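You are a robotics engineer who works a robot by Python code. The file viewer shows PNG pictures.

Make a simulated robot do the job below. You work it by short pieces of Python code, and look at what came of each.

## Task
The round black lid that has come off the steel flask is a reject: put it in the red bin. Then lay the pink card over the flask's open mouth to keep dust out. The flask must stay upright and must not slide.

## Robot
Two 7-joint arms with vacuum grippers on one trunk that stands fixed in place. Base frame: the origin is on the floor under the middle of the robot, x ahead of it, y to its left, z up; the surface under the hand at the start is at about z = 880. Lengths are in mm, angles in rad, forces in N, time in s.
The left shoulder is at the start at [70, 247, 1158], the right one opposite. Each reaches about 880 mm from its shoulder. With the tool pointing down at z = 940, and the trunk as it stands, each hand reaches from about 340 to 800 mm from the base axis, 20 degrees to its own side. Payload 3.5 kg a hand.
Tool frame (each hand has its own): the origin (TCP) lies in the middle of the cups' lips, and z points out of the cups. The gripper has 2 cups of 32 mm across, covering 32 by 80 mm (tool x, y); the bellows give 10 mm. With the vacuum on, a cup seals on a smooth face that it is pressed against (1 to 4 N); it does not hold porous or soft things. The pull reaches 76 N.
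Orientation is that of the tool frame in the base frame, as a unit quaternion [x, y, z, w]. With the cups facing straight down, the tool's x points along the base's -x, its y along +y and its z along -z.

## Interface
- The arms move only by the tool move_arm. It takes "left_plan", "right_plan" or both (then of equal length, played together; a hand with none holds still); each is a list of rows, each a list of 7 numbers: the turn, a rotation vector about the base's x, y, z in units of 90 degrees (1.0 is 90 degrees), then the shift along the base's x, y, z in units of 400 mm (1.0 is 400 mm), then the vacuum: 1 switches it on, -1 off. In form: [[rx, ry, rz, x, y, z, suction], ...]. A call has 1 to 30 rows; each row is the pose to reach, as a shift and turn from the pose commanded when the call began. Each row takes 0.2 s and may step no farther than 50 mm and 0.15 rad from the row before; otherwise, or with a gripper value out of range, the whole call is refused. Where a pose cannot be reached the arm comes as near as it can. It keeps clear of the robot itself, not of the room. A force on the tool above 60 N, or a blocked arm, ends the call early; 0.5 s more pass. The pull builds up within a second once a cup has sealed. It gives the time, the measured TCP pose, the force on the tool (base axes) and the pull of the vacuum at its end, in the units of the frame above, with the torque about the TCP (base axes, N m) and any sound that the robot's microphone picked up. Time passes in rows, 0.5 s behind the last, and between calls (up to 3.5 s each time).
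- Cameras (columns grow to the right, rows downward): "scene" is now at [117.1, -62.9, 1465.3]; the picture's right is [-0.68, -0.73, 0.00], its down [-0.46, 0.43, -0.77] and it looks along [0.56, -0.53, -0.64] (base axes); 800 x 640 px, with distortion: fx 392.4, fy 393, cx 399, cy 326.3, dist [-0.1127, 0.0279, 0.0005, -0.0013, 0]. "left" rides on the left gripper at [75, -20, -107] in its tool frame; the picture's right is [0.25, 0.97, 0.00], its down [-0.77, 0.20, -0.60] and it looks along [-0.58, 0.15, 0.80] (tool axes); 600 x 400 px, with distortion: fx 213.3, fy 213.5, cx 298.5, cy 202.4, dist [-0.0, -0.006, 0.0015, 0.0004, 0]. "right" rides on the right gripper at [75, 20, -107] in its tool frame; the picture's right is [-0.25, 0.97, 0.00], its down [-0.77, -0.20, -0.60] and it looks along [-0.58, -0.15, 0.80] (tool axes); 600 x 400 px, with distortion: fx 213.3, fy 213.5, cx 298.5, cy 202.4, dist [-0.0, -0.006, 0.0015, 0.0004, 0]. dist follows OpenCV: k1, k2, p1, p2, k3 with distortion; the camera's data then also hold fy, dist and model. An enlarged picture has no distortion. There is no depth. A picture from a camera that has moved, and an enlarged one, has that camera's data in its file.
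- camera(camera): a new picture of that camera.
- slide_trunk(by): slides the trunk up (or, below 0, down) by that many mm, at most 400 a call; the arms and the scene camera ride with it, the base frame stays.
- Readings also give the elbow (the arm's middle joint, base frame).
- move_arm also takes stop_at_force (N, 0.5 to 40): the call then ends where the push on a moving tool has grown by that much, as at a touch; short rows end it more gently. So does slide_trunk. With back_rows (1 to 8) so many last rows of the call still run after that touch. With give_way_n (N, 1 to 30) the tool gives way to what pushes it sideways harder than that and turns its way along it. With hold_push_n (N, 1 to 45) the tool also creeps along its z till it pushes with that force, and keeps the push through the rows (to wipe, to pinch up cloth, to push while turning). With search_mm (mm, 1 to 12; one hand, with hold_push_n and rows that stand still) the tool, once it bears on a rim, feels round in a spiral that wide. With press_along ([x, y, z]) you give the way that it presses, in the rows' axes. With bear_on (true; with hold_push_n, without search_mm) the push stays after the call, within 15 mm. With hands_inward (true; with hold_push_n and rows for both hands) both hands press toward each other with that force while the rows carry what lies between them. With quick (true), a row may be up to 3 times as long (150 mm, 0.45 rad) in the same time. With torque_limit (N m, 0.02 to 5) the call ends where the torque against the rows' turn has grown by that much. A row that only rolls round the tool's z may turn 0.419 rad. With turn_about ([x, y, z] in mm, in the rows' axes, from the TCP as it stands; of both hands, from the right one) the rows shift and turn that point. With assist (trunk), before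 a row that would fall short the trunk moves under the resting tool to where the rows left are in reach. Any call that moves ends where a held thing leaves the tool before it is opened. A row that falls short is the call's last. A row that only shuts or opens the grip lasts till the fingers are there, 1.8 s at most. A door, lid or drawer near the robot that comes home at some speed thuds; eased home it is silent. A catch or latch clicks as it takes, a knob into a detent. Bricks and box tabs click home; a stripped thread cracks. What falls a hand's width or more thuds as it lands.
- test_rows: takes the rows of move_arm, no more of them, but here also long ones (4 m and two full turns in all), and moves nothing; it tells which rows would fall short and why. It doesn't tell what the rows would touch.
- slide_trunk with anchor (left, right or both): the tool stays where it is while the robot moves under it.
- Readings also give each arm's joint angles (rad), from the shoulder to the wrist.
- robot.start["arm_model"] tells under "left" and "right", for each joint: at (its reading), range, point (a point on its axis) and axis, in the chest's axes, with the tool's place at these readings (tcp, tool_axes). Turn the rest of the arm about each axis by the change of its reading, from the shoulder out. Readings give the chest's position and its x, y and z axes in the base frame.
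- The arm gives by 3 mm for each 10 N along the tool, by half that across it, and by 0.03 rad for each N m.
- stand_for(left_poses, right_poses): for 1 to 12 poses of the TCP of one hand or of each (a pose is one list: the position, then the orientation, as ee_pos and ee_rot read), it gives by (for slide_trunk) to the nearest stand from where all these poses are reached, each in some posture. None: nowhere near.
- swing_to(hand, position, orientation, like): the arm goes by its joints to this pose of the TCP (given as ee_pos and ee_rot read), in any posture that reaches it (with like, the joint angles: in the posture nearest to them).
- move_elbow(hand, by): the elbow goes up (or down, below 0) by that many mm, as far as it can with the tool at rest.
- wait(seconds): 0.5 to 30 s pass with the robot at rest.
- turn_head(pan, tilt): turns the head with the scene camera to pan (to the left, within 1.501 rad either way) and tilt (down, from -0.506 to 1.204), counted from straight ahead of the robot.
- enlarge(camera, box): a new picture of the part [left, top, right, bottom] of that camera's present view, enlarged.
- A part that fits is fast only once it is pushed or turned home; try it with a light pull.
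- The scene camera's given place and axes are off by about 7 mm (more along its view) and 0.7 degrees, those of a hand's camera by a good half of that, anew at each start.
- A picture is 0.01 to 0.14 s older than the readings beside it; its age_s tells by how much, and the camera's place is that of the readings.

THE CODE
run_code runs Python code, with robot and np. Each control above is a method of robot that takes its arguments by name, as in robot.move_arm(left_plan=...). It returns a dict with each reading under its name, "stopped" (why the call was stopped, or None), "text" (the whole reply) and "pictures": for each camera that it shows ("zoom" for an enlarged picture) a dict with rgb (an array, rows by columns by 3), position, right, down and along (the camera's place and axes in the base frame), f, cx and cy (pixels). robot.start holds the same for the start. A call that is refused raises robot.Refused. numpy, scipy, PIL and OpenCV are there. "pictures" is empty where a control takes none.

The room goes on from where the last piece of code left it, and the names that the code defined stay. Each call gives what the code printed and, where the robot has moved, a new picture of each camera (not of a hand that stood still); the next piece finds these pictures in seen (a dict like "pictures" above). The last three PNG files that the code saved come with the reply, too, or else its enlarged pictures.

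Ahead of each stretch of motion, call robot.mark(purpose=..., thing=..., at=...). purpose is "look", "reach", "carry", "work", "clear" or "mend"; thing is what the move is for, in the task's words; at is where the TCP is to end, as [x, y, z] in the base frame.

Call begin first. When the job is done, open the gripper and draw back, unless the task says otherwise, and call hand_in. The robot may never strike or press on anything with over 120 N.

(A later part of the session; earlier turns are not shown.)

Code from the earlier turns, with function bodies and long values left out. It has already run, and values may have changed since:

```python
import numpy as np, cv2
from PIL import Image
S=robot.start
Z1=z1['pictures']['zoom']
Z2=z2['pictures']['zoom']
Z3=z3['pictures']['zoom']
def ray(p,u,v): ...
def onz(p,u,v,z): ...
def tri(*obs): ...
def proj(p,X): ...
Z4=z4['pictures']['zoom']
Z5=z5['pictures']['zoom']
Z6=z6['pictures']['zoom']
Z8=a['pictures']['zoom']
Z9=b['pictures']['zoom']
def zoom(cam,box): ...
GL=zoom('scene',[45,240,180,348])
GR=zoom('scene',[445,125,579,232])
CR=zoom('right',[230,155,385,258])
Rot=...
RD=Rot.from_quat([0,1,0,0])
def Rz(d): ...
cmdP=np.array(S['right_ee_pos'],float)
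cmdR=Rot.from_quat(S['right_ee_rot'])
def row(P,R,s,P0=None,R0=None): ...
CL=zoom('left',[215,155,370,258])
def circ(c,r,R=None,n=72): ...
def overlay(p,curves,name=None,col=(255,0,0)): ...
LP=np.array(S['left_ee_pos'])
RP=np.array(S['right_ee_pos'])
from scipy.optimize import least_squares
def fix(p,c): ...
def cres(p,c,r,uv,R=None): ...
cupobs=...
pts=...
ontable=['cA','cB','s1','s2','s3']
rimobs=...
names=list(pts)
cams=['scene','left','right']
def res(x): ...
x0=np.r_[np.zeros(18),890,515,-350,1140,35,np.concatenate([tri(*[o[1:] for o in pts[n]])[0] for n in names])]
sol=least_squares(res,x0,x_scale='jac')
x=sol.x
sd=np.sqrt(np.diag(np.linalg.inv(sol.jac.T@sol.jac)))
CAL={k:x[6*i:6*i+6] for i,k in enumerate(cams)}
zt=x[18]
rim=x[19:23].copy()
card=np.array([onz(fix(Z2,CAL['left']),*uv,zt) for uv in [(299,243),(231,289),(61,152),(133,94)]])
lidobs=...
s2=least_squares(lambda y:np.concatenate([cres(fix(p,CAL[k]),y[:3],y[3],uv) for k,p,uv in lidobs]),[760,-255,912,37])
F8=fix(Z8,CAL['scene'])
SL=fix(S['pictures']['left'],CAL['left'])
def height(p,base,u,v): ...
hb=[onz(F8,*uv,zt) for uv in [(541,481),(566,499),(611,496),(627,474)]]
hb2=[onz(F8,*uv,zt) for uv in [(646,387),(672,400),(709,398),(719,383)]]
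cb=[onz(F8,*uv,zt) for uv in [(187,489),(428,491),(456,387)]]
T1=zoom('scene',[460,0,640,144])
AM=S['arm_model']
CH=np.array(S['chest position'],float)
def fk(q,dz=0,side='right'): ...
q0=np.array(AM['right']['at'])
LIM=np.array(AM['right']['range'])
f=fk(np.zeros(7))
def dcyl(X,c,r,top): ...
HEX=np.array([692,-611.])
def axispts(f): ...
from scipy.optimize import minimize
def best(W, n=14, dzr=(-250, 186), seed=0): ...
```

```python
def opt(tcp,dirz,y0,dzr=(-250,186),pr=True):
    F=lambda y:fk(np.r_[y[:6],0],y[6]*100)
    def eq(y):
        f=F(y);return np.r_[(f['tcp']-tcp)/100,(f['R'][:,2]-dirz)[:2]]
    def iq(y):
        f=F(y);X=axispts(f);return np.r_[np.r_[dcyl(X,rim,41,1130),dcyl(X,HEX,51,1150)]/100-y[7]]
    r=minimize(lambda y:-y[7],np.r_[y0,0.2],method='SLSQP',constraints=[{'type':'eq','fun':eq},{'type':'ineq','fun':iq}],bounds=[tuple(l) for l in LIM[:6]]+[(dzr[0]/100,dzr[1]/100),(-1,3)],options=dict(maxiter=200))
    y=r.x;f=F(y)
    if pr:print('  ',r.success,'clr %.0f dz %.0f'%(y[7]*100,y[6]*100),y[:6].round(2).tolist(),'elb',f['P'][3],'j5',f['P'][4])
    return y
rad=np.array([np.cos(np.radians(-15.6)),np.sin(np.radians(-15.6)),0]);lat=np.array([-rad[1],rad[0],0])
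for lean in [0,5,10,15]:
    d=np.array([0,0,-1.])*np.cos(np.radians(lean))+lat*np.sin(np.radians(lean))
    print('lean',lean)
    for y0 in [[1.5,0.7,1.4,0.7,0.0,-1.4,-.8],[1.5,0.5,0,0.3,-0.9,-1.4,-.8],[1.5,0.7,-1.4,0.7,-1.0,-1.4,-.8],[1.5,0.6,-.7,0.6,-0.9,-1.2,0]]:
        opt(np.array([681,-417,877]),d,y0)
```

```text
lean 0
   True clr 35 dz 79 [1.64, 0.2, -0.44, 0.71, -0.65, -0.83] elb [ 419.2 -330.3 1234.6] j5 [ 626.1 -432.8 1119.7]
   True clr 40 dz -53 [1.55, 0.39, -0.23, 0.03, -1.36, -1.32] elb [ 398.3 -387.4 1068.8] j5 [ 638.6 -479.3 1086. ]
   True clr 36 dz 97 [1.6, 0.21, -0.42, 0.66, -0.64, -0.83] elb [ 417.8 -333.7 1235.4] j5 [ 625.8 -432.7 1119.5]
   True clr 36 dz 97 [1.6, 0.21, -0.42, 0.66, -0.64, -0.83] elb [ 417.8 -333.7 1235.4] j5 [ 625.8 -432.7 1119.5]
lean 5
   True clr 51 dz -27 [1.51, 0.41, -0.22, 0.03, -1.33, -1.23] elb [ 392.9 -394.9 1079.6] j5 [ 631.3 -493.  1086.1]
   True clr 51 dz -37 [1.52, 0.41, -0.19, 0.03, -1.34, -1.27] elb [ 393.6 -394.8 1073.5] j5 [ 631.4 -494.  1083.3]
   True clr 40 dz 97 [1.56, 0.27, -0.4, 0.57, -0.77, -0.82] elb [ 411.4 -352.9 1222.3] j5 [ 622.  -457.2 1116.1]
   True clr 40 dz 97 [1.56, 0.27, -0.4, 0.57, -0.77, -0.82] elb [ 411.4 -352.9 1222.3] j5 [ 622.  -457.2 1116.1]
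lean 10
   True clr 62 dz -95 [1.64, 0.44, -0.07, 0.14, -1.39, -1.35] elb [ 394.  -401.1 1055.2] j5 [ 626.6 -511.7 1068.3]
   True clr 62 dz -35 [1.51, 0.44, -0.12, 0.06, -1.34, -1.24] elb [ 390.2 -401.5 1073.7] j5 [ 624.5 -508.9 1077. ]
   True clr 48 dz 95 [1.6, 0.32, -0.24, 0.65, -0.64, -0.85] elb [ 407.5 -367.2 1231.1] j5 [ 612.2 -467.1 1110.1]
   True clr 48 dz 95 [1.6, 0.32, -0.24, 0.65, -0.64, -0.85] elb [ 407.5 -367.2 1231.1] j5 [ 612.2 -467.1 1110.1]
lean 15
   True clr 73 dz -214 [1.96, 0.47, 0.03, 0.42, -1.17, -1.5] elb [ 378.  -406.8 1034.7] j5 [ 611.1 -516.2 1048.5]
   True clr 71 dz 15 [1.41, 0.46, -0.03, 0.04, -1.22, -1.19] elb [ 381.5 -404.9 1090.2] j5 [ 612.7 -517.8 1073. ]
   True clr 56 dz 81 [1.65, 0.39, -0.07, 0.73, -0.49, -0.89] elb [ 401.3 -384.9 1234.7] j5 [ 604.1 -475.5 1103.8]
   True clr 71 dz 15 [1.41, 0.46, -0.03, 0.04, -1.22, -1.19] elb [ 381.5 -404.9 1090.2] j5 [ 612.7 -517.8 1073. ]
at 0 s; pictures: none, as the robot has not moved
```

```python
f0=fk(q0);FT=fix(T1,CAL['scene'])
def along_axis(p,u,v,P,A):
    o,d=ray(p,u,v);M=np.stack([A,-d],1);s=np.linalg.lstsq(M,o-P,rcond=None)[0];return s[0],np.linalg.norm(P+A*s[0]-o-d*s[1])
print('j6 cap',along_axis(FT,220,148,f0['P'][5],f0['A'][5]),'j5 cap',along_axis(FT,535,262,f0['P'][4],f0['A'][4]))
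def manifold(tcp,dirz,dz,j5s=np.arange(-1.4,1.41,.2)):
    out=[]
    for j5 in j5s:
        sols=[]
        for j3 in(-1.2,0,1.2):
            Q=lambda y:np.r_[y[:4],j5,y[4],0]
            def e(y):
                f=fk(Q(y),dz);return np.r_[(f['tcp']-tcp)/100,f['R'][:,2]-dirz]
            idx=[0,1,2,3,5]
            r=least_squares(e,[1.7,.2,j3,.7,-1.],bounds=(LIM[idx,0],LIM[idx,1]),max_nfev=40)
            if r.cost<1e-6 and not any(np.linalg.norm(r.x-s)<.05 for s in sols):
                sols.append(r.x);f=fk(Q(r.x),dz);X=axispts(f)
                out.append((Q(r.x),dcyl(X,rim,41,1130).min(),dcyl(X,HEX,51,1150).min(),f['P'][3]))
    return out
for dz in(0,50,90):
    print('dz',dz)
    for q,c,h,e in manifold(np.array([735,-250,896]),np.array([0,0,-1]),dz):print('  ',q[:6].round(2).tolist(),round(c),e)
```

```text
j6 cap (np.float64(-36.55196492886051), np.float64(0.8184782149583205)) j5 cap (np.float64(41.2276320596525), np.float64(4.46992651888983))
dz 0
   [1.67, 0.03, -0.31, 0.42, -0.8, -1.14] 35 [ 428.6 -265.6 1164.6]
   [1.75, -0.0, -0.26, 0.58, -0.6, -1.1] 51 [ 427.6 -253.7 1190.5]
   [1.78, -0.01, -0.18, 0.67, -0.4, -1.09] 61 [ 426.2 -249.3 1203.8]
   [1.81, -0.0, -0.09, 0.71, -0.2, -1.09] 67 [ 425.2 -248.1 1210.9]
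   [1.81, 0.01, -0.0, 0.72, -0.0, -1.09] 72 [ 424.9 -248.3 1213.2]
   [1.81, 0.01, 0.09, 0.71, 0.2, -1.09] 76 [ 425.2 -248.4 1210.9]
   [1.78, 0.02, 0.18, 0.67, 0.4, -1.09] 80 [ 426.2 -247.3 1203.7]
   [1.75, 0.01, 0.26, 0.58, 0.6, -1.1] 83 [ 427.7 -242.8 1190.3]
   [1.67, -0.02, 0.31, 0.41, 0.8, -1.14] 89 [ 428.8 -230.9 1164.3]
dz 50
   [1.61, 0.01, -0.27, 0.45, -0.6, -1.09] 50 [ 428.7 -258.9 1193.2]
   [1.67, -0.0, -0.19, 0.57, -0.4, -1.06] 63 [ 429.1 -251.6 1211.1]
   [1.69, -0.0, -0.1, 0.62, -0.2, -1.06] 70 [ 429.  -249.1 1219.8]
   [1.7, 0.01, -0.0, 0.64, -0.0, -1.06] 76 [ 428.9 -248.3 1222.5]
   [1.69, 0.01, 0.1, 0.62, 0.2, -1.06] 80 [ 429.  -247.5 1219.8]
   [1.67, 0.01, 0.19, 0.57, 0.4, -1.06] 83 [ 429.2 -244.9 1211.1]
   [1.61, -0.0, 0.27, 0.45, 0.6, -1.09] 87 [ 428.8 -237.6 1193.1]
dz 90
   [1.53, 0.01, -0.18, 0.41, -0.4, -1.09] 57 [ 426.4 -256.9 1203.9]
   [1.57, 0.01, -0.1, 0.5, -0.2, -1.07] 68 [ 427.9 -251.2 1217.2]
   [1.58, 0.01, 0.0, 0.52, -0.0, -1.06] 75 [ 428.2 -248.3 1220.9]
   [1.57, 0.01, 0.1, 0.5, 0.2, -1.07] 80 [ 427.9 -245.4 1217.2]
   [1.53, -0.0, 0.18, 0.41, 0.4, -1.09] 84 [ 426.4 -239.6 1203.8]
at 0 s; pictures: none, as the robot has not moved
```

```python
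from scipy.interpolate import PchipInterpolator
from scipy.spatial.transform import Slerp
def path(wps,step=42,astep=.12,nmin=3):
    Ps=np.array([cmdP]+[w[0] for w in wps],float);Rs=Rot.concatenate([cmdR]+[w[1] for w in wps])
    seg=np.maximum(np.linalg.norm(np.diff(Ps,axis=0),axis=1)/step,(Rs[1:]*Rs[:-1].inv()).magnitude()/astep)+1e-6
    s=np.r_[0,np.cumsum(seg)];ip=PchipInterpolator(s,Ps);sl=Slerp(s,Rs)
    for n in range(max(nmin,int(s[-1])),31):
        k=np.arange(1,n+1);w=np.minimum(1,np.minimum(k,n+1-k)/2.5);t=np.clip(np.cumsum(w)/w.sum()*s[-1],0,s[-1])
        P=ip(t);R=sl(t);RR=Rot.concatenate([cmdR,R])
        if np.linalg.norm(np.diff(np.vstack([cmdP,P]),axis=0),axis=1).max()<=step*1.12 and (RR[1:]*RR[:-1].inv()).magnitude().max()<=astep*1.15: return [(P[i],R[i]) for i in range(n)]
    raise ValueError('too long')
def show(r):
    print(r['text'])
    q=np.array(r['right_joint angles']);dz=r['chest position'][2]-CH[2];X=axispts(fk(q,dz))
    print('axis clearance flask %.0f hex %.0f dz %.0f'%(dcyl(X,rim,41,1130).min(),dcyl(X,HEX,51,1150).min(),dz))
def go(poses,s,**kw):
    global cmdP,cmdR,last
    ss=s if isinstance(s,list) else [s]*len(poses)
    r=robot.move_arm(right_plan=[row(P,R,v) for (P,R),v in zip(poses,ss)],**kw);last=r
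    if r['stopped']: cmdP=np.array(r['right_ee_pos'],float);cmdR=Rot.from_quat(r['right_ee_rot'])
    else: cmdP,cmdR=np.array(poses[-1][0],float),poses[-1][1]
    show(r);return r
def test(poses): print(robot.test_rows(right_plan=[row(P,R,-1) for P,R in poses])['text'])
RL=Rz(-90)*RD
pp=path([([560,-370,1240],Rz(-45)*RD),([690,-262,1150],Rz(-80)*RD),([732,-255,1010],RL)])
print(np.array([p for p,_ in pp]));test(pp+[([737,-255,896],RL)])
robot.mark(purpose='reach',thing='round black lid',at=[737,-255,897])
r=go(pp,-1)
```

```text
[[ 385.2 -504.1 1269.1]
 [ 410.4 -485.5 1267.9]
 [ 441.3 -462.3 1264.8]
 [ 471.6 -439.2 1260.2]
 [ 501.3 -416.3 1254.4]
 [ 530.5 -393.4 1247.7]
 [ 559.1 -370.8 1240.3]
 [ 588.4 -345.4 1230. ]
 [ 618.5 -317.1 1214.8]
 [ 647.2 -290.6 1195.3]
 [ 672.4 -270.6 1172.4]
 [ 692.  -261.6 1146.8]
 [ 707.6 -258.3 1113. ]
 [ 720.8 -256.1 1069.7]
 [ 728.9 -255.1 1030.5]
 [ 732.  -255.  1010. ]]
every row is in reach
clock: 3.8
left_ee_pos: [454.4, -65.3, 1286.0]
left_ee_rot: [0.0, 1.0, 0.0, 0.0]
left_wrist_force: [0.1, 0.1, 0.3]
left_wrist_torque: [0.03, 0.0, -0.05]
left_pull: 0.0
left_joint angles: [2.787, -0.29, 0.815, 1.176, 0.906, -1.484, -0.052]
left_elbow: [205.4, 119.9, 1465.9]
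right_ee_pos: [732.5, -254.6, 1008.5]
right_ee_rot: [0.706, 0.708, 0.001, 0.001]
right_wrist_force: [-0.3, -0.1, 0.3]
right_wrist_torque: [0.01, 0.02, 0.0]
right_pull: 0.1
right_joint angles: [2.0, 0.014, 0.079, 0.757, 0.237, -1.232, 1.363]
right_elbow: [407.7, -246.8, 1278.0]
right joints allow a turn about the tool's z of: [2.269, -5.411]
trunk travel left (down, up): [-654.0, 186.0]
chest position: [0.6, 0.2, 1157.6]
chest axes: [[1.0, 0.0, 0.0001], [0.0, 1.0, 0.0001], [-0.0001, -0.0001, 1.0]]
head pan, tilt: [-0.752, 0.688]
axis clearance flask 137 hex 308 dz 0
at 4 s; pictures: scene, right
```

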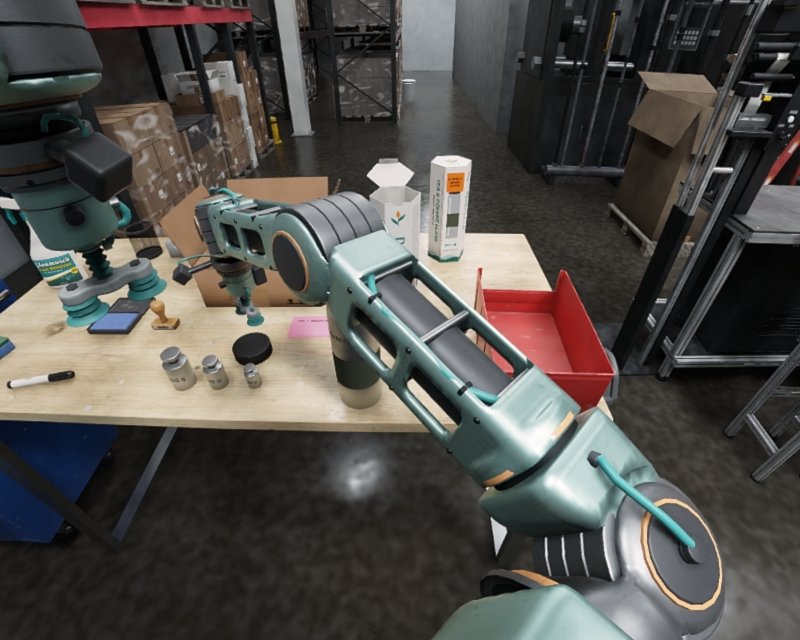

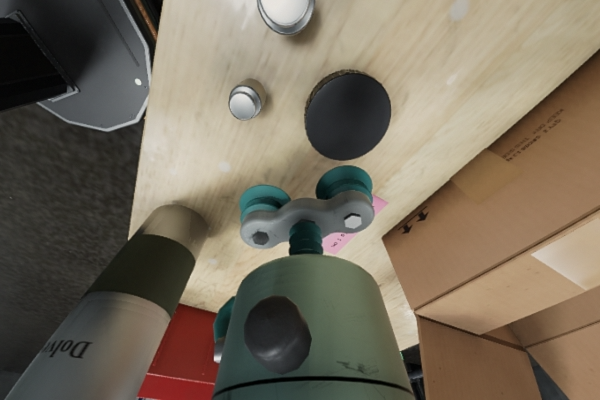

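```python
r1=r;q1=np.array(r['right_joint angles']);f1=fk(q1)
H1=zoom('right',[270,60,426,164]);H2=zoom('scene',[165,165,395,349]);H3=robot.camera(camera='left')['pictures']['left'];H4=zoom('left',[0,0,300,200]);H5=zoom('right',[300,180,435,270])
a1=overlay(fix(H1,CAL['right']),[circ(s2.x[:3],s2.x[3])]);a5=overlay(fix(H5,CAL['right']),[card])
Image.fromarray(np.hstack([a1,a5])).save('o1.png')
def wire(f,w,h):
    P=f['P'];a=f['A'][3];b=f['A'][4];s=np.linspace(0,1,40)[:,None]
    ax=np.cross(a,b);ax*=np.sign(ax@(P[4]-P[3]))
    return [P[4]-ax*s*230+i*w*a+j*h*b for i in(-1,1) for j in(-1,1)]
overlay(fix(H2,CAL['scene']),wire(f1,40,40)+[axispts(f1)],'o2.png')
im=overlay(fix(H4,CAL['left']),wire(f1,40,40)+[axispts(f1)]);Image.fromarray(np.hstack([im,H3['rgb']])).save('o3.png')
```

```text
Traceback (most recent call last):
  File "code13", line 11, in <module>
    im=overlay(fix(H4,CAL['left']),wire(f1,40,40)+[axispts(f1)]);Image.fromarray(np.hstack([im,H3['rgb']])).save('o3.png')
                                                                                 ~~~~~~~~~^^^^^^^^^^^^^^^^
ValueError: all the input array dimensions except for the concatenation axis must match exactly, but along dimension 0, the array at index 0 has size 396 and the array at index 1 has size 400
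at 4 s; pictures: o1.png, o2.png
```

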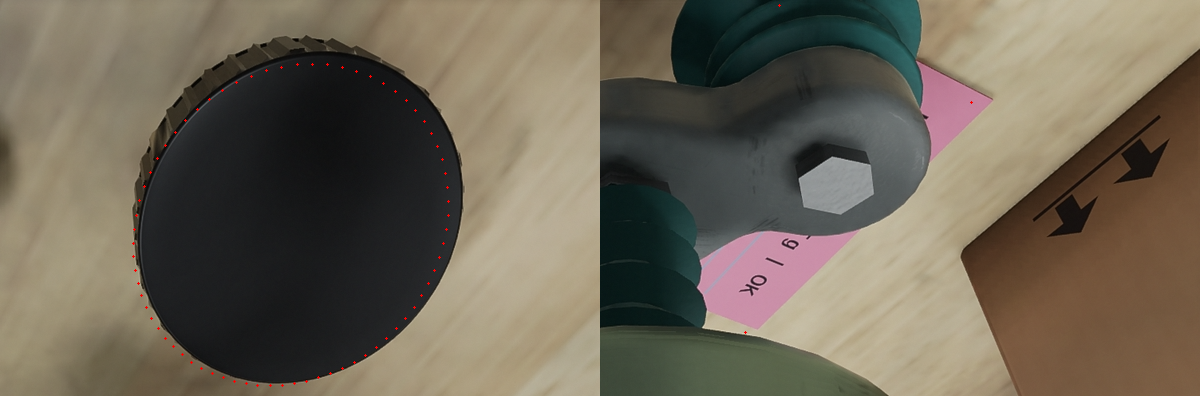

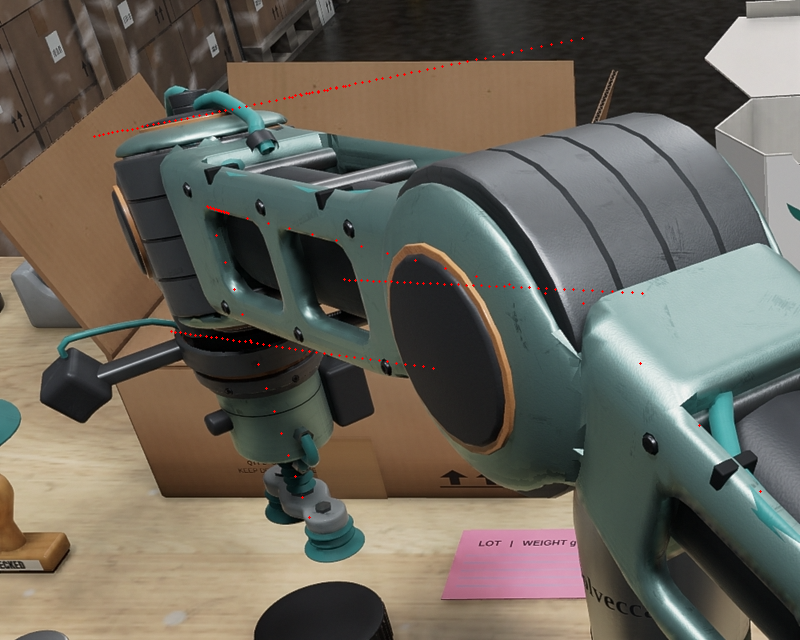

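```python
def wire(f,w,h):
    P=f['P'];a=f['A'][3];ax=P[4]-P[3];L=np.linalg.norm(ax);ax=ax/L;b=np.cross(ax,a);s=np.linspace(0,1,40)[:,None]
    return [P[4]-ax*s*L+i*w*a+j*h*b for i in(-1,1) for j in(-1,1)]
overlay(fix(H2,CAL['scene']),wire(f1,35,35)+[axispts(f1)],'o2.png')
H6=zoom('left',[0,60,270,340])
im=overlay(fix(H6,CAL['left']),wire(f1,35,35)+[axispts(f1)]);Image.fromarray(im).resize((1200,792)).save('o3.png');Image.fromarray(H3['rgb']).resize((1200,800)).save('o1.png')
print(f1['P'],f1['tcp'])
print('elbow cap',along_axis(fix(H2,CAL['scene']),448,350,f1['P'][3],f1['A'][3]))
```

```text
[[  70.6 -173.8 1157.7]
 [  70.6 -246.3 1157.7]
 [ 168.  -247.8 1202.4]
 [ 408.3 -248.9 1278.2]
 [ 660.6 -239.7 1225.8]
 [ 732.5 -254.6 1200.1]
 [ 732.7 -254.6 1145.1]] [ 733.3 -254.7 1010.1]
elbow cap (np.float64(46.33673259546624), np.float64(0.16077753237778528))
at 4 s; pictures: o2.png, o3.png, o1.png
```

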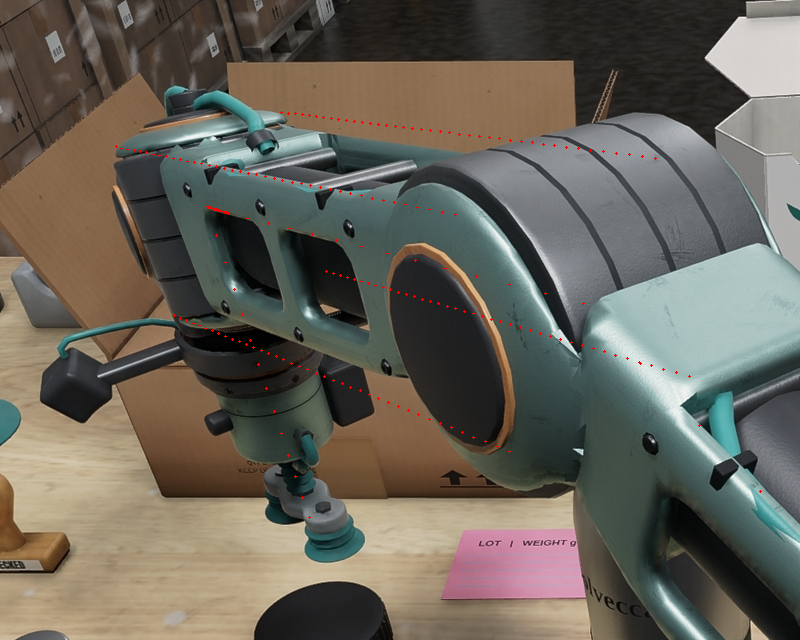

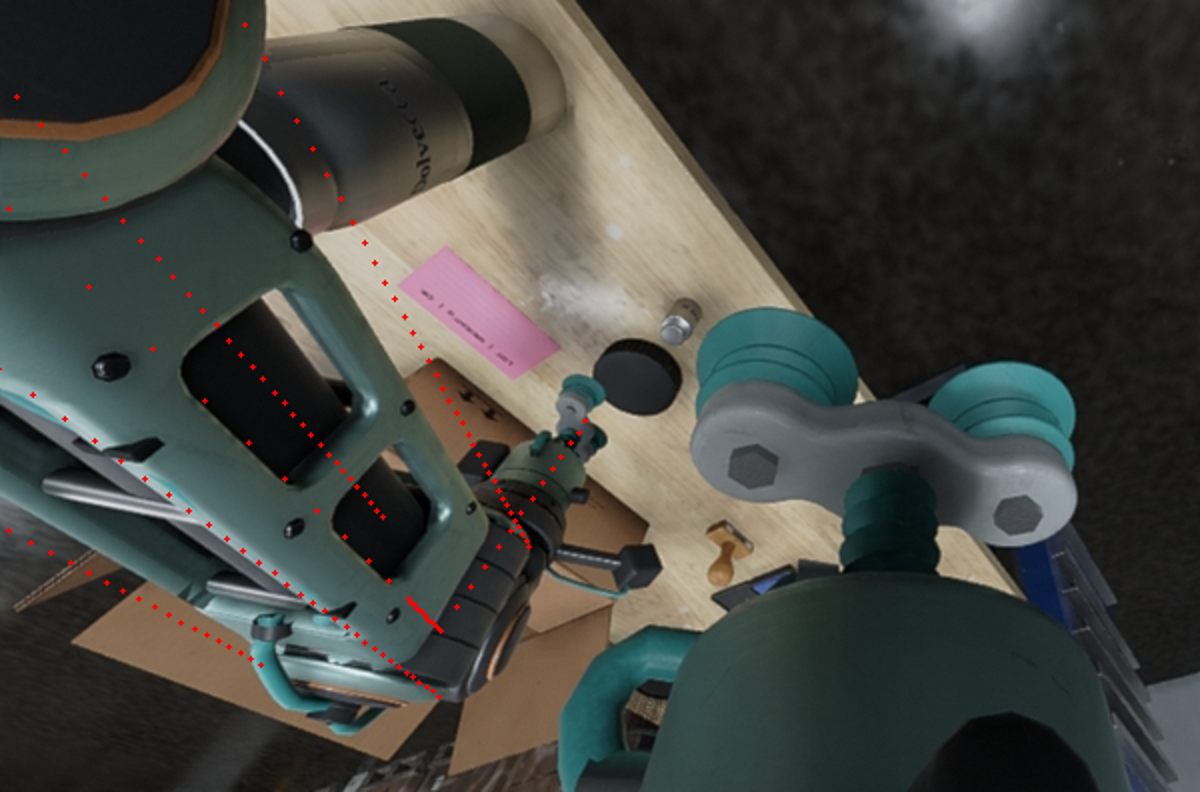

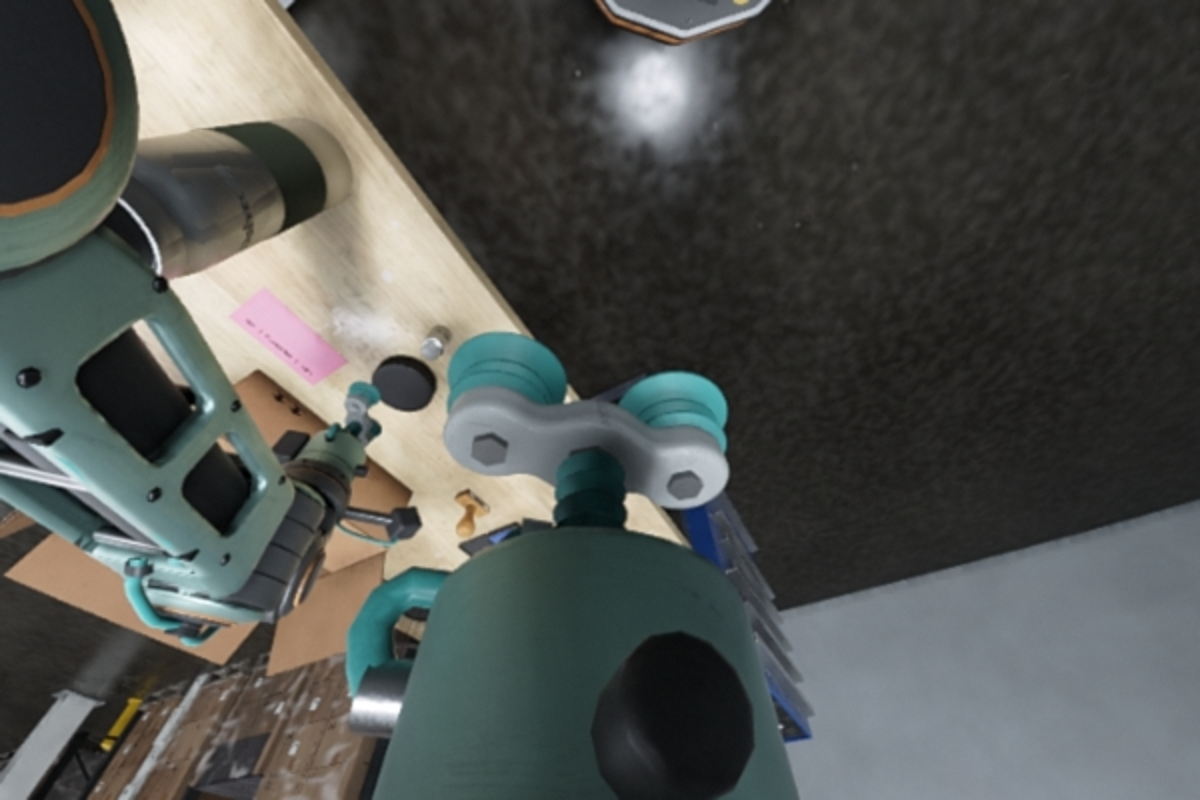

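```python
P1=np.array(r1['right_ee_pos']);R1_=Rot.from_quat(r1['right_ee_rot'])
cupobs.append(('scene',H2,P1+R1_.apply([0,-24,0]),[(304,547),(313,560),(333,564),(355,555),(365,540)]))
pts['cB'].append(('right',H5,393,98));pts['cC']=[('left',Z2,61,152),('right',H5,157,329)];ontable.append('cC')
lidobs.append(('right',H1,[(138,250),(150,185),(190,115),(250,68),(320,52),(390,70),(440,115),(462,185),(450,255),(415,315),(350,367),(280,384),(200,362),(155,312)]))
names=list(pts)
def res(x):
    C={k:x[6*i:6*i+6] for i,k in enumerate(cams)};r=[]
    r+=list(C['scene']/[5,5,8,.01,.01,.01])+list(C['left']/[3,3,5,.006,.006,.006])+list(C['right']/[3,3,5,.006,.006,.006])
    zt=x[18];rim=x[19:23];lid=x[23:27];X=x[27:].reshape(-1,3)
    for k,p,c,uv in cupobs: r+=list(cres(fix(p,C[k]),c,16,uv)/(3 if p is H2 else 6))
    for k,p,uv in rimobs: r+=list(cres(fix(p,C[k]),rim[:3],rim[3],uv)/1.5)
    for k,p,uv in lidobs: r+=list(cres(fix(p,C[k]),lid[:3],lid[3],uv)/3)
    for n,Xi in zip(names,X):
        for k,p,u,v in pts[n]: r+=list((proj(fix(p,C[k]),Xi)[0]-[u,v])/(1 if n in ontable else 2))
        if n in ontable: r.append((Xi[2]-zt)/.5)
    return np.array(r)
def bundle():
    global CAL,zt,rim,lid,card,names,PT
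    names=list(pts)
    x0=np.r_[CAL['scene'],CAL['left'],CAL['right'],zt,rim,778,-255,898,41,np.concatenate([tri(*[(fix(o[1],CAL[o[0]]),o[2],o[3]) for o in pts[n]])[0] for n in names])]
    sol=least_squares(res,x0,x_scale='jac');x=sol.x
    CAL={k:x[6*i:6*i+6] for i,k in enumerate(cams)}
    for k in cams:print(k,CAL[k][:3],np.degrees(CAL[k][3:]).round(2).tolist())
    zt=x[18];rim=x[19:23].copy();lid=x[23:27].copy();PT=dict(zip(names,x[27:].reshape(-1,3)))
    card=np.array([onz(fix(Z2,CAL['left']),*uv,zt) for uv in [(299,243),(231,289),(61,152),(133,94)]])
    print('cost',sol.cost,'table',zt,'rim',rim,'lid',lid);print(card,np.linalg.norm(card-np.roll(card,1,0),axis=1))
bundle()
A2=fix(H2,CAL['scene']);A6=fix(H6,CAL['left'])
P=f1['P'];a_=f1['A'][3];ax=P[4]-P[3];ax/=np.linalg.norm(ax);b_=np.cross(ax,a_)
for s_,l_ in [((349,228),(110,367)),((261,207),(294,527)),((187,190),(393,616)),((386,368),(301,241)),((299,334),(407,407)),((225,309),(471,509))]:
    X,e=tri((A2,*s_),(A6,l_[0]/2,l_[1]/2));print(np.array([ax,a_,b_])@(X-P[3]),round(e[0],1))
```

```text
scene [ 1.7  3.2 -5.1] [-0.58, 0.35, 1.02]
left [ 1.2 -0.5  9.3] [-0.16, 0.4, 0.05]
right [-2.1 -2.5  3.2] [-0.26, -0.04, 0.36]
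cost 41.14013451679921 table 878.7408111328335 rim [ 524.5 -349.3 1129.8   37.8] lid [ 780.  -254.2  901.3   40.9]
[[ 770.1 -333.5  878.7]
 [ 824.2 -384.7  878.7]
 [ 736.2 -477.3  878.7]
 [ 681.6 -424.3  878.7]] [126.8  74.5 127.8  76.1]
[71.8 32.4 23.5] 0.4
[136.4  32.4  23.7] 0.3
[201.5  32.7  24.3] 0.5
[ 72.4  32.4 -22.7] 0.6
[137.1  32.3 -22.1] 0.3
[204.6  31.7 -22.6] 0.9
at 4 s; pictures: none, as the robot has not moved
```

```python
robot.mark(purpose='reach',thing='round black lid',at=[740,-254,898])
r=go(path([([740,-254,914],RL)],step=35),-1)
r=go([([740,-254,z],RL) for z in(910,906,903,900,897,894,892)],1,stop_at_force=4)
```

```text
clock: 5.1
left_ee_pos: [454.6, -65.2, 1285.9]
left_ee_rot: [0.0, 1.0, 0.0, 0.0]
left_wrist_force: [-0.8, 0.0, 0.6]
left_wrist_torque: [-0.01, -0.01, 0.01]
left_pull: 0.0
left_joint angles: [2.787, -0.29, 0.815, 1.176, 0.906, -1.484, -0.052]
left_elbow: [205.4, 119.9, 1465.9]
right_ee_pos: [739.9, -255.5, 912.8]
right_ee_rot: [0.706, 0.708, 0.0, 0.0]
right_wrist_force: [0.6, -1.1, 1.1]
right_wrist_torque: [-0.02, 0.02, 0.0]
right_pull: 0.0
right_joint angles: [1.808, 0.016, 0.093, 0.658, 0.227, -1.14, 1.367]
right_elbow: [423.6, -246.0, 1209.9]
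right joints allow a turn about the tool's z of: [2.094, -5.236]
trunk travel left (down, up): [-654.0, 186.0]
chest position: [0.7, 0.3, 1157.6]
chest axes: [[1.0, 0.0, -0.0001], [0.0, 1.0, 0.0], [0.0001, 0.0, 1.0]]
head pan, tilt: [-0.752, 0.688]
axis clearance flask 79 hex 309 dz 0
clock: 6.7
left_ee_pos: [454.0, -64.9, 1286.1]
left_ee_rot: [0.0, 1.0, 0.0, 0.0]
left_wrist_force: [-0.5, 0.3, -0.6]
left_wrist_torque: [0.01, 0.0, -0.02]
left_pull: 0.1
left_joint angles: [2.787, -0.29, 0.815, 1.176, 0.906, -1.484, -0.052]
left_elbow: [206.2, 123.3, 1466.2]
right_ee_pos: [743.4, -254.9, 904.3]
right_ee_rot: [0.706, 0.708, 0.014, 0.016]
right_wrist_force: [0.5, -0.2, 2.1]
right_wrist_torque: [-0.01, -0.9, 0.0]
right_pull: 38.6
right_joint angles: [1.808, 0.021, 0.108, 0.695, 0.232, -1.065, 1.365]
right_elbow: [423.5, -250.3, 1210.8]
right joints allow a turn about the tool's z of: [2.094, -5.236]
trunk travel left (down, up): [-654.0, 186.0]
chest position: [-1.3, -0.2, 1158.1]
chest axes: [[1.0, 0.0, 0.0005], [0.0, 1.0, -0.0001], [-0.0005, 0.0001, 1.0]]
head pan, tilt: [-0.752, 0.688]
stopped in row 6 (right hand): the force on the tool changed by as much as was asked; the commanded pose now lies on the row's line, as far along as the tool got
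axis clearance flask 77 hex 309 dz 0
at 7 s; pictures: scene, right
```

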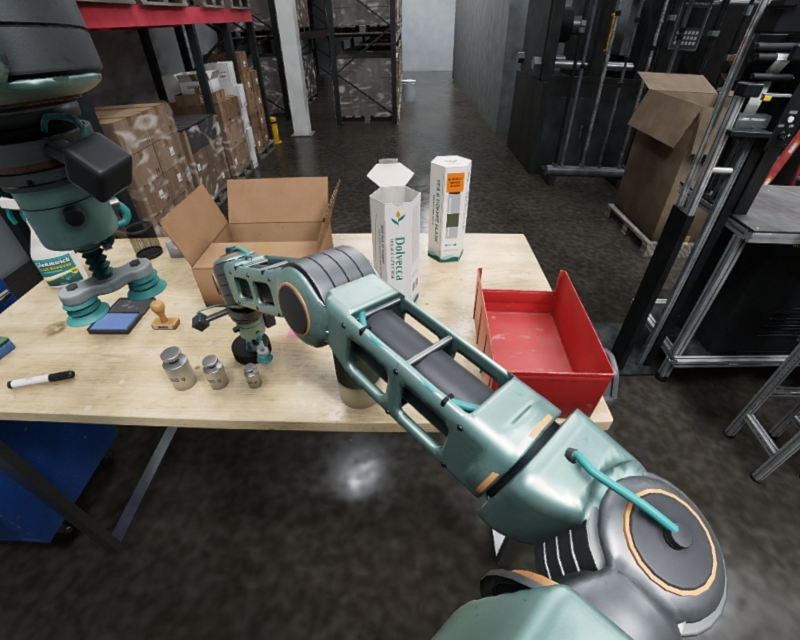

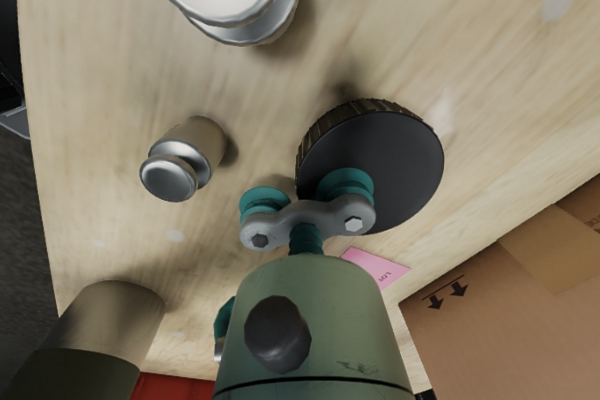

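```python
G1=zoom('right',[335,215,455,315]);G0=seen['right'];G2=zoom('right',[100,90,280,260])
print({k:PT[k] for k in['tipL','tipR','nearL','flR','flspot']})
bc=(PT['nearL']+PT['tipR'])/2;print('bin centre',bc)
cmdP=np.array([740,-254,903.]);cmdR=RL
RB=Rz(-55)*RD
tb=bc[:2]-22*RB.apply([0,1,0])[:2];print(tb)
pp=path([([732,-255,1030],RL),([660,-300,1185],RL),([510,-450,1195],Rz(-75)*RD),([tb[0]+25,tb[1]+25,1090],RB),([tb[0],tb[1],950],RB)],step=44)
print(len(pp));test(pp+[([tb[0],tb[1],900],RB)])
robot.mark(purpose='carry',thing='round black lid',at=[float(tb[0]),float(tb[1]),908])
r=go(pp,1)
```

```text
{'tipL': array([ 526.9, -707.5, 1005.8]), 'tipR': array([ 390.5, -836.5, 1004.9]), 'nearL': array([ 319.6, -473.9, 1001.8]), 'flR': array([ 384.1, -826.6,  890.3]), 'flspot': array([ 479.6, -721.3,  884.1])}
bin centre [ 355.1 -655.2 1003.3]
[ 337.  -667.8]
25
every row is in reach
clock: 12.3
left_ee_pos: [454.3, -65.3, 1286.0]
left_ee_rot: [0.0, 1.0, 0.0, 0.0]
left_wrist_force: [-0.6, 0.0, 0.4]
left_wrist_torque: [-0.04, 0.01, 0.01]
left_pull: 0.0
left_joint angles: [2.787, -0.288, 0.817, 1.178, 0.906, -1.482, -0.052]
left_elbow: [207.0, 122.3, 1463.7]
right_ee_pos: [339.8, -668.7, 949.0]
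right_ee_rot: [0.462, 0.887, 0.007, 0.003]
right_wrist_force: [0.1, -0.2, -1.1]
right_wrist_torque: [0.51, -0.75, -0.01]
right_pull: 37.8
right_joint angles: [2.621, 0.623, -0.873, 1.712, -0.089, -0.641, -0.007]
right_elbow: [226.9, -475.2, 1387.2]
right joints allow a turn about the tool's z of: [3.316, -3.491]
trunk travel left (down, up): [-654.0, 186.0]
chest position: [-0.9, -0.4, 1158.5]
chest axes: [[1.0, 0.0, 0.0001], [0.0, 1.0, 0.0001], [-0.0001, -0.0001, 1.0]]
head pan, tilt: [-0.752, 0.688]
axis clearance flask 320 hex 306 dz 1
at 12 s; pictures: scene, right, 070_zoom.png, 071_zoom.png
```

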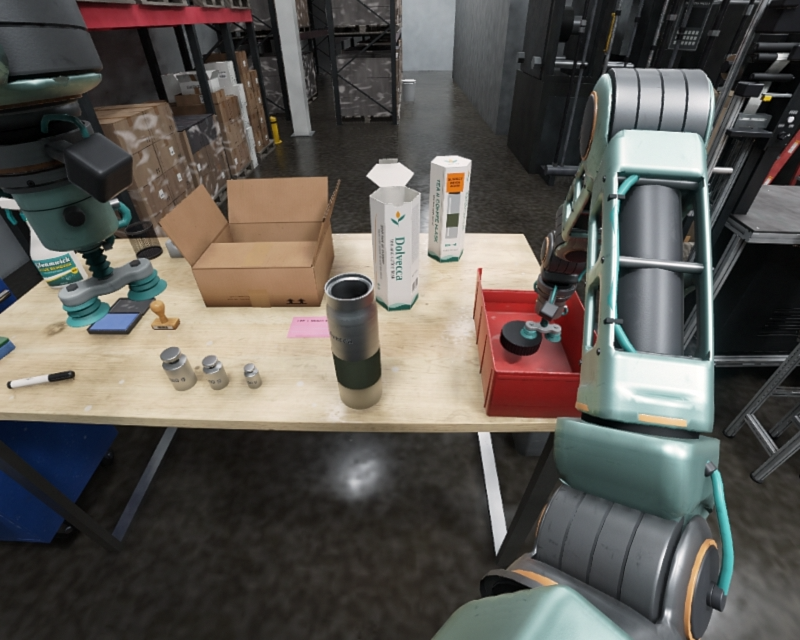

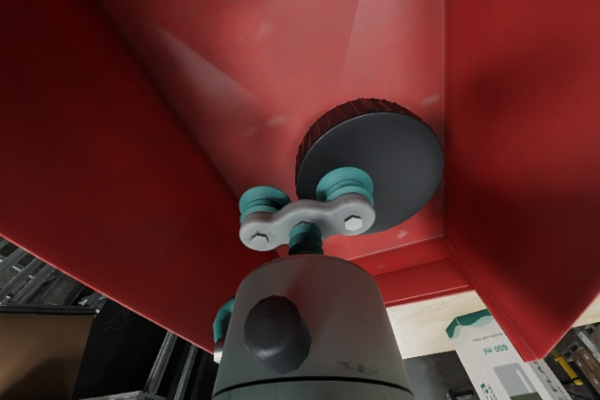

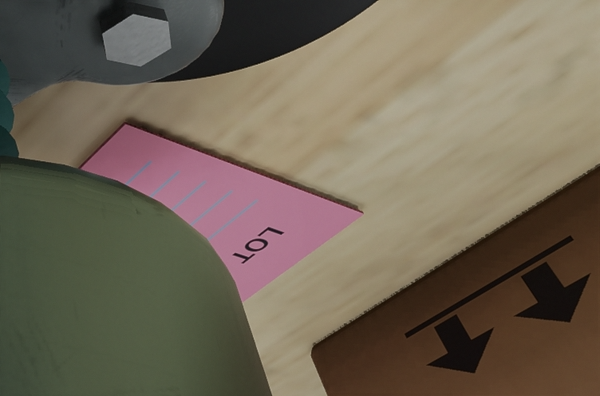

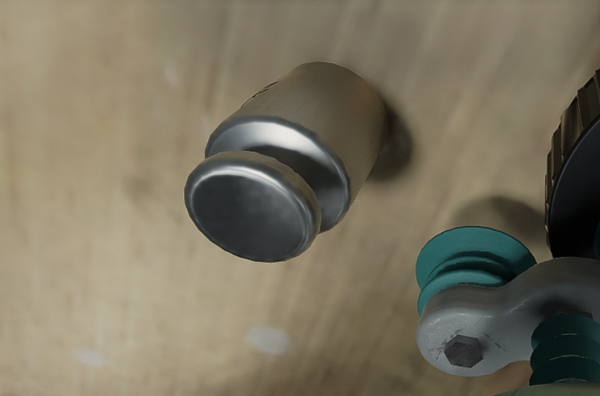

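```python
robot.mark(purpose='carry',thing='round black lid',at=[float(tb[0]),float(tb[1]),908])
r=go([([tb[0],tb[1],z],RB) for z in(935,922,916,912,908,904,900)],1,stop_at_force=3)
```

```text
clock: 14.9
left_ee_pos: [454.5, -65.0, 1285.9]
left_ee_rot: [0.0, 1.0, 0.0, 0.0]
left_wrist_force: [0.4, 0.2, -0.3]
left_wrist_torque: [-0.01, 0.01, 0.02]
left_pull: 0.0
left_joint angles: [2.787, -0.288, 0.817, 1.178, 0.906, -1.482, -0.052]
left_elbow: [207.5, 121.2, 1466.3]
right_ee_pos: [338.3, -667.9, 908.3]
right_ee_rot: [0.462, 0.887, 0.002, 0.001]
right_wrist_force: [-0.5, 0.7, -0.3]
right_wrist_torque: [0.56, -0.75, 0.02]
right_pull: 37.1
right_joint angles: [2.534, 0.679, -0.822, 1.698, -0.087, -0.567, -0.003]
right_elbow: [235.6, -491.3, 1360.8]
right joints allow a turn about the tool's z of: [3.316, -3.491]
trunk travel left (down, up): [-654.0, 186.0]
chest position: [-0.8, -0.2, 1158.4]
chest axes: [[1.0, 0.0, 0.0], [0.0, 1.0, -0.0001], [0.0, 0.0001, 1.0]]
head pan, tilt: [-0.752, 0.688]
stopped in row 7 (right hand): the force on the tool changed by as much as was asked; the commanded pose now lies on the row's line, as far along as the tool got
axis clearance flask 309 hex 306 dz 1
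at 15 s; pictures: scene, right
```

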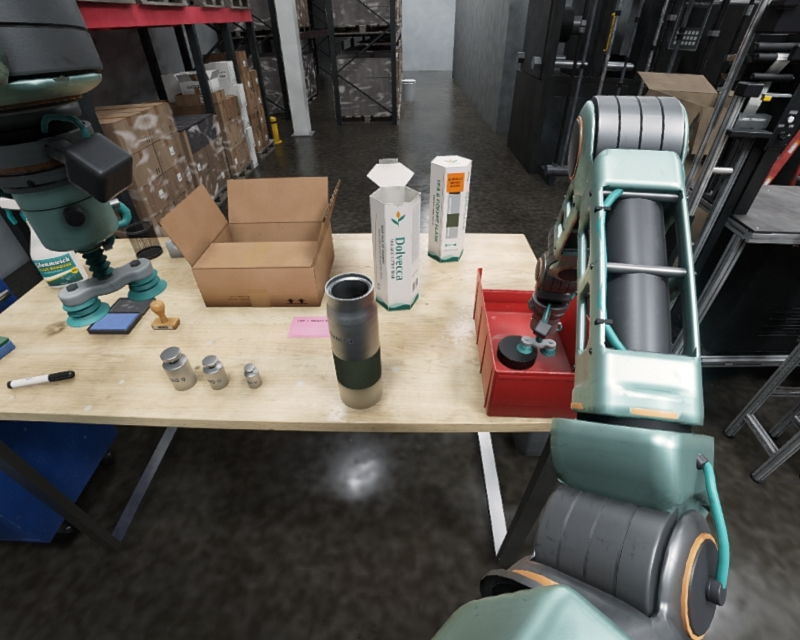

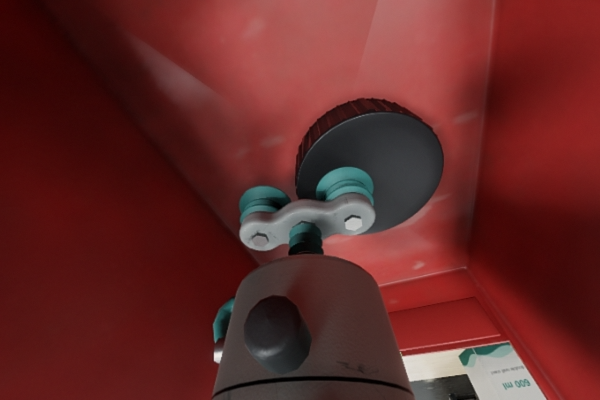

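```python
rb=r;qb=np.array(r['right_joint angles']);cmdP=np.array([tb[0],tb[1],908.]);cmdR=RB
pts['cA'].append(('right',G1,127,123));pts['cB'].append(('right',G1,364,212));pts['w200'].append(('right',G2,248,212));pts['s1'].append(('right',G2,268,340))
bundle()
# flask body radius
for p,k,uv in [(Z1,'scene',(538,370)),(Z1,'scene',(724,350)),(Z3,'left',(260,98)),(Z3,'left',(400,272))]:
    o,d=ray(fix(p,CAL[k]),*uv);n=np.array([-d[1],d[0]]);n/=np.linalg.norm(n);print('body r',n@(o[:2]-rim[:2]))
def ikstep(q,P,R,dz=0,W=np.ones(7)):
    q=q.copy()
    for it in range(20):
        f=fk(q,dz);e=np.r_[(P-f['tcp'])/1000,Rot.from_matrix(R.as_matrix()@f['R'].T).as_rotvec()]
        if np.linalg.norm(e)<1e-5:break
        J=np.vstack([np.cross(f['A'],(f['tcp']-f['P'])/1000).T,f['A'].T])
        dq=W*(J.T@np.linalg.solve((J*W)@J.T+1e-6*np.eye(6),e));q+=dq*min(1,.05/np.abs(dq).max())
    return q
q=np.array([1.808,0.021,0.108,0.695,0.232,-1.065,1.365])
for P_,R_ in pp:q=ikstep(q,P_,R_)
print('min-norm prediction',q.round(2).tolist(),'actual [2.621, 0.623, -0.873, 1.712, -0.089, -0.641, -0.007]')
```

```text
scene [ 1.8  3.9 -4.8] [-0.49, 0.3, 1.07]
left [ 1.2 -0.7  9.3] [-0.3, 0.36, 0.07]
right [-2.4 -2.7  3.7] [-0.33, 0.02, 0.41]
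cost 55.52622066995709 table 879.1869612687173 rim [ 524.9 -349.4 1129.8   37.8] lid [ 779.6 -253.9  903.1   40.6]
[[ 771.2 -333.7  879.2]
 [ 825.4 -385.   879.2]
 [ 737.1 -477.5  879.2]
 [ 682.5 -424.3  879.2]] [126.8  74.6 127.8  76.2]
body r 41.77812961011858
body r -41.839028216661745
body r -42.80998429642615
body r 40.74499456853062
min-norm prediction [2.61, 0.61, -0.88, 1.72, -0.09, -0.64, -0.0] actual [2.621, 0.623, -0.873, 1.712, -0.089, -0.641, -0.007]
at 15 s; pictures: none, as the robot has not moved
```

```python
FL=np.vstack([circ([rim[0],rim[1],1130],38,n=48),circ([rim[0],rim[1],1118],38,n=48),circ([rim[0],rim[1],1105],38.5,n=48)]+[circ([rim[0],rim[1],z],42,n=48) for z in(1092,1075,1050,1025,1000,975,950)])
hv=np.array([onz(fix(Z8,CAL['scene']),*uv,zt) for uv in [(541,481),(566,499),(611,496),(627,474)]]);HEX=(hv[0,:2]+hv[3,:2])/2;print(HEX,hv)
HX=np.vstack([circ([HEX[0],HEX[1],z],54,n=24) for z in np.arange(1152,950,-25)])
def sbox(X,A,B,a,hw,hh,rr):
    ax=B-A;L=np.linalg.norm(ax);ax=ax/L;a=a-ax*(a@ax);a=a/np.linalg.norm(a);b=np.cross(ax,a)
    d=np.abs((X-(A+B)/2)@np.stack([ax,a,b],1))-[L/2,hw-rr,hh-rr]
    return np.linalg.norm(np.maximum(d,0),axis=1)+np.minimum(d.max(1),0)-rr
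def scyl(X,c,a,r,h):
    v=(X-c)@a;d=np.stack([np.linalg.norm(X-c-np.outer(v,a),axis=1)-r,np.abs(v)-h],1)
    return np.linalg.norm(np.maximum(d,0),axis=1)+np.minimum(d.max(1),0)
def gaps(f,X):
    P,A,R,t=f['P'],f['A'],f['R'],f['tcp']
    return np.array([sbox(X,P[2],P[3],A[3],44,44,10).min(),scyl(X,P[3],A[3],47,46).min(),sbox(X,P[3],P[4],A[3],33,33,8).min(),
      scyl(X,P[4],A[4],36,41).min(),sbox(X,P[4],P[5],A[5],34,34,8).min(),scyl(X,P[5],A[5],38,37).min(),scyl(X,t-R[:,2]*115,R[:,2],40,55).min(),np.linalg.norm(X-(t+R@[84,22,-118]),axis=1).min()-28])
ul=(card[0]-card[3]+card[1]-card[2]);ul/=np.linalg.norm(ul);us=np.array([ul[1],-ul[0],0]);cc=card.mean(0);print(cc,ul,us)
def pose(cup,uaz,laz,lean):
    L=np.array([np.cos(np.radians(laz)),np.sin(np.radians(laz)),0])
    R=Rot.from_rotvec(np.cross([0,0,1],L)*np.radians(lean))*Rz(uaz-90)*RD
    return cup-R.apply([0,24,0])+[0,0,16*np.sin(np.radians(lean))],R
def ik5(P,R,j5,dz,y0=[1.7,.3,-.1,.7,-1.,1.3]):
    Q=lambda y:np.r_[y[:4],j5,y[4:]];idx=[0,1,2,3,5,6];Rm=R.as_matrix()
    def e(y):
        f=fk(Q(y),dz);return np.r_[(f['tcp']-P)/100,(f['R']-Rm)[:,1:].ravel()]
    r=least_squares(e,y0,bounds=(LIM[idx,0],LIM[idx,1]),max_nfev=40)
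    return Q(r.x) if r.cost<1e-6 else None
cup=cc-ul*43-us*17.5;cup[2]=881;print(cup)
for lean in(0,8,12,16,20):
  for dz in(0,60,120):
    P,R=pose(cup,-25,-105,lean);s=''
    for j5 in(-1.2,-1.0,-.8,-.6,-.3,0,.3):
        q=ik5(P,R,j5,dz)
        if q is None:s+='     --  ';continue
        g=gaps(fk(q,dz),FL);s+=' %4.0f(%d,%2.0f)'%(g.min(),g.argmin(),gaps(fk(q,dz),HX).min())
    print(lean,dz,s)
```

```text
[ 696.1 -611.3] [[ 728.7 -568.2  879.2]
 [ 679.9 -565.3  879.2]
 [ 645.8 -608.   879.2]
 [ 663.5 -654.5  879.2]]
[ 754.  -405.1  879.2] [ 0.7  0.7 -0. ] [ 0.7 -0.7  0. ]
[ 711.5 -423.8  881. ]
0 0   -16(2,62)  -16(2,81)  -14(2,96)  -12(2,104)  -13(2,104)  -11(2,100)  -10(2,94)
0 60      --    -12(2,76)   -9(2,93)   -8(2,103)   -7(2,104)   -5(2,100)   -4(2,93)
0 120      --       --       --    -10(2,101)   -8(2,104)   -4(2,100)   -5(2,93)
8 0     6(2,46)    0(2,62)   -3(2,69)   -5(2,77)   -6(2,75)   -5(2,71)   -3(2,66)
8 60      --      8(2,59)    2(2,68)    1(2,75)    0(2,75)    2(2,70)    4(2,66)
8 120      --       --       --      0(2,75)   -0(2,75)    2(2,70)    3(2,66)
12 0    21(2,36)   12(2,49)    8(2,57)    5(2,63)    2(2,61)    0(2,56)    2(2,54)
12 60      --     18(2,47)   12(2,56)    8(2,63)    6(2,61)    6(2,56)    8(2,54)
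12 120      --       --       --      8(2,63)    5(2,61)    5(2,56)    6(2,54)
16 0      --     23(2,36)   20(2,44)   16(2,50)   11(2,47)    8(2,43)    7(2,42)
16 60      --     29(2,35)   23(2,43)   18(2,50)   14(2,47)   12(2,43)   13(2,42)
16 120      --       --       --     17(2,50)   11(2,47)   10(2,43)   10(2,42)
20 0      --     36(2,28)   32(2,37)   28(2,37)   22(2,33)   17(2,31)   14(2,31)
20 60      --       --     33(2,36)   28(2,37)   22(2,33)   19(2,31)   17(2,31)
20 120      --       --       --     26(2,37)   18(2,33)   15(2,31)   13(2,31)
at 15 s; pictures: none, as the robot has not moved
```

```python
def opt2(lean,y0,dzr=(-250,186),j4min=.3,j5min=-1.3,m=19):
    cache={}
    def F(y):
        k=y.tobytes()
        if k not in cache: cache[k]=fk(y[:7],y[7]*100)
        return cache[k]
    def eq(y):
        f=F(y);c=f['tcp']+24*f['R'][:,1];return np.array([(c[2]-881-16*np.sin(np.radians(lean)))/100])
    def iq(y):
        f=F(y);c=f['tcp']+24*f['R'][:,1]-cc
        return np.r_[gaps(f,FL)/100-y[8],gaps(f,HX)/100-y[8]-.1,(63.5-m-c@ul)/100,(63.5-m+c@ul)/100,(38-m-c@us)/100,(38-m+c@us)/100,
          (-f['R'][2,2]-np.cos(np.radians(lean)))*10,-48*f['R'][2,1]-2]
    lim=LIM.copy();lim[3,0]=j4min;lim[4]=[j5min,-j5min]
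    r=minimize(lambda y:-y[8],np.r_[y0,0.],method='SLSQP',constraints=[{'type':'eq','fun':eq},{'type':'ineq','fun':iq}],bounds=[tuple(l) for l in lim]+[(dzr[0]/100,dzr[1]/100),(-1,3)],options=dict(maxiter=120))
    y=r.x;f=F(y);u=f['R'][:,1];z=-f['R'][:,2]
    print(lean,r.success,'gap %.0f dz %.0f'%(y[8]*100,y[7]*100),y[:7].round(2).tolist(),'uaz %.0f laz %.0f'%(np.degrees(np.arctan2(u[1],u[0])),np.degrees(np.arctan2(z[1],z[0]))),'cup',f['tcp']+24*u,'axis %.0f'%dcyl(axispts(f),rim,39,1130).min(),'hex %.0f'%gaps(f,HX).min())
    return y
for lean in(6,10,13,16):
    opt2(lean,[1.6,.4,-.2,.4,-1.1,-1.1,.2,0.])
    opt2(lean,[1.6,.4,-.2,.4,-1.1,-1.1,.2,0.],dzr=(0,0))
    opt2(lean,[1.6,.4,.2,.7,.3,-.9,1.4,.8])
    opt2(lean,[1.6,.1,.2,.4,.7,-1.1,1.8,0])
```

```text
6 True gap 2 dz 79 [1.48, 0.3, -0.52, 0.3, -0.85, -0.86, 0.61] uaz 85 laz 151 cup [ 709.4 -423.9  882.7] axis 34 hex 66
6 True gap -1 dz 0 [1.61, 0.34, -0.37, 0.3, -0.83, -1.04, 0.15] uaz 107 laz 173 cup [ 715.7 -430.   882.7] axis 35 hex 53
6 True gap 12 dz -123 [1.78, 0.4, -0.08, 0.3, -1.13, -1.49, 2.37] uaz -5 laz -71 cup [ 709.4 -423.9  882.7] axis 48 hex 42
6 True gap -15 dz -88 [1.72, 0.09, -0.01, 0.3, 0.67, -1.41, 0.74] uaz 4 laz 71 cup [ 756.2 -375.6  882.7] axis 21 hex 150
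10 True gap 12 dz -54 [1.68, 0.39, -0.24, 0.3, -0.84, -1.12, -0.27] uaz 129 laz -155 cup [ 717.9 -432.   883.8] axis 48 hex 42
10 True gap 9 dz 0 [1.6, 0.38, -0.27, 0.3, -0.79, -1.02, -0.27] uaz 126 laz -157 cup [ 716.8 -431.1  883.8] axis 45 hex 47
10 True gap 8 dz 96 [1.66, 0.4, 0.31, 0.78, 0.26, -0.85, 1.7] uaz -40 laz -116 cup [ 709.4 -423.9  883.8] axis 41 hex 68
10 True gap -5 dz -13 [1.65, 0.08, 0.01, 0.4, 0.54, -1.19, 0.71] uaz 15 laz 92 cup [ 764.2 -367.3  883.8] axis 27 hex 159
13 True gap 21 dz -80 [1.73, 0.41, -0.27, 0.3, -0.95, -1.09, -0.2] uaz 129 laz -151 cup [ 717.1 -431.3  884.6] axis 58 hex 34
13 True gap 17 dz 0 [1.6, 0.4, -0.2, 0.3, -0.78, -1.02, -0.42] uaz 133 laz -148 cup [ 717.8 -432.   884.6] axis 52 hex 38
13 True gap 12 dz 95 [1.66, 0.46, 0.42, 0.79, 0.35, -0.81, 1.58] uaz -39 laz -119 cup [ 709.4 -423.9  884.6] axis 45 hex 61
13 True gap 9 dz -102 [1.73, 0.04, -0.06, 0.3, 0.72, -1.31, 0.44] uaz 21 laz 101 cup [ 771.3 -359.9  884.6] axis 45 hex 168
16 True gap 25 dz 29 [1.55, 0.41, -0.21, 0.3, -0.81, -0.92, -0.42] uaz 133 laz -145 cup [ 716.1 -430.4  885.4] axis 58 hex 35
16 True gap 23 dz 0 [1.6, 0.41, -0.28, 0.3, -0.88, -0.91, -0.32] uaz 132 laz -150 cup [ 719.8 -433.9  885.4] axis 59 hex 33
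16 True gap 17 dz 90 [1.65, 0.51, 0.56, 0.81, 0.46, -0.77, 1.47] uaz -40 laz -121 cup [ 709.4 -423.9  885.4] axis 50 hex 57
16 True gap 19 dz -96 [1.72, 0.02, -0.04, 0.3, 0.82, -1.25, 0.37] uaz 21 laz 103 cup [ 771.3 -359.9  885.4] axis 55 hex 171
at 15 s; pictures: none, as the robot has not moved
```

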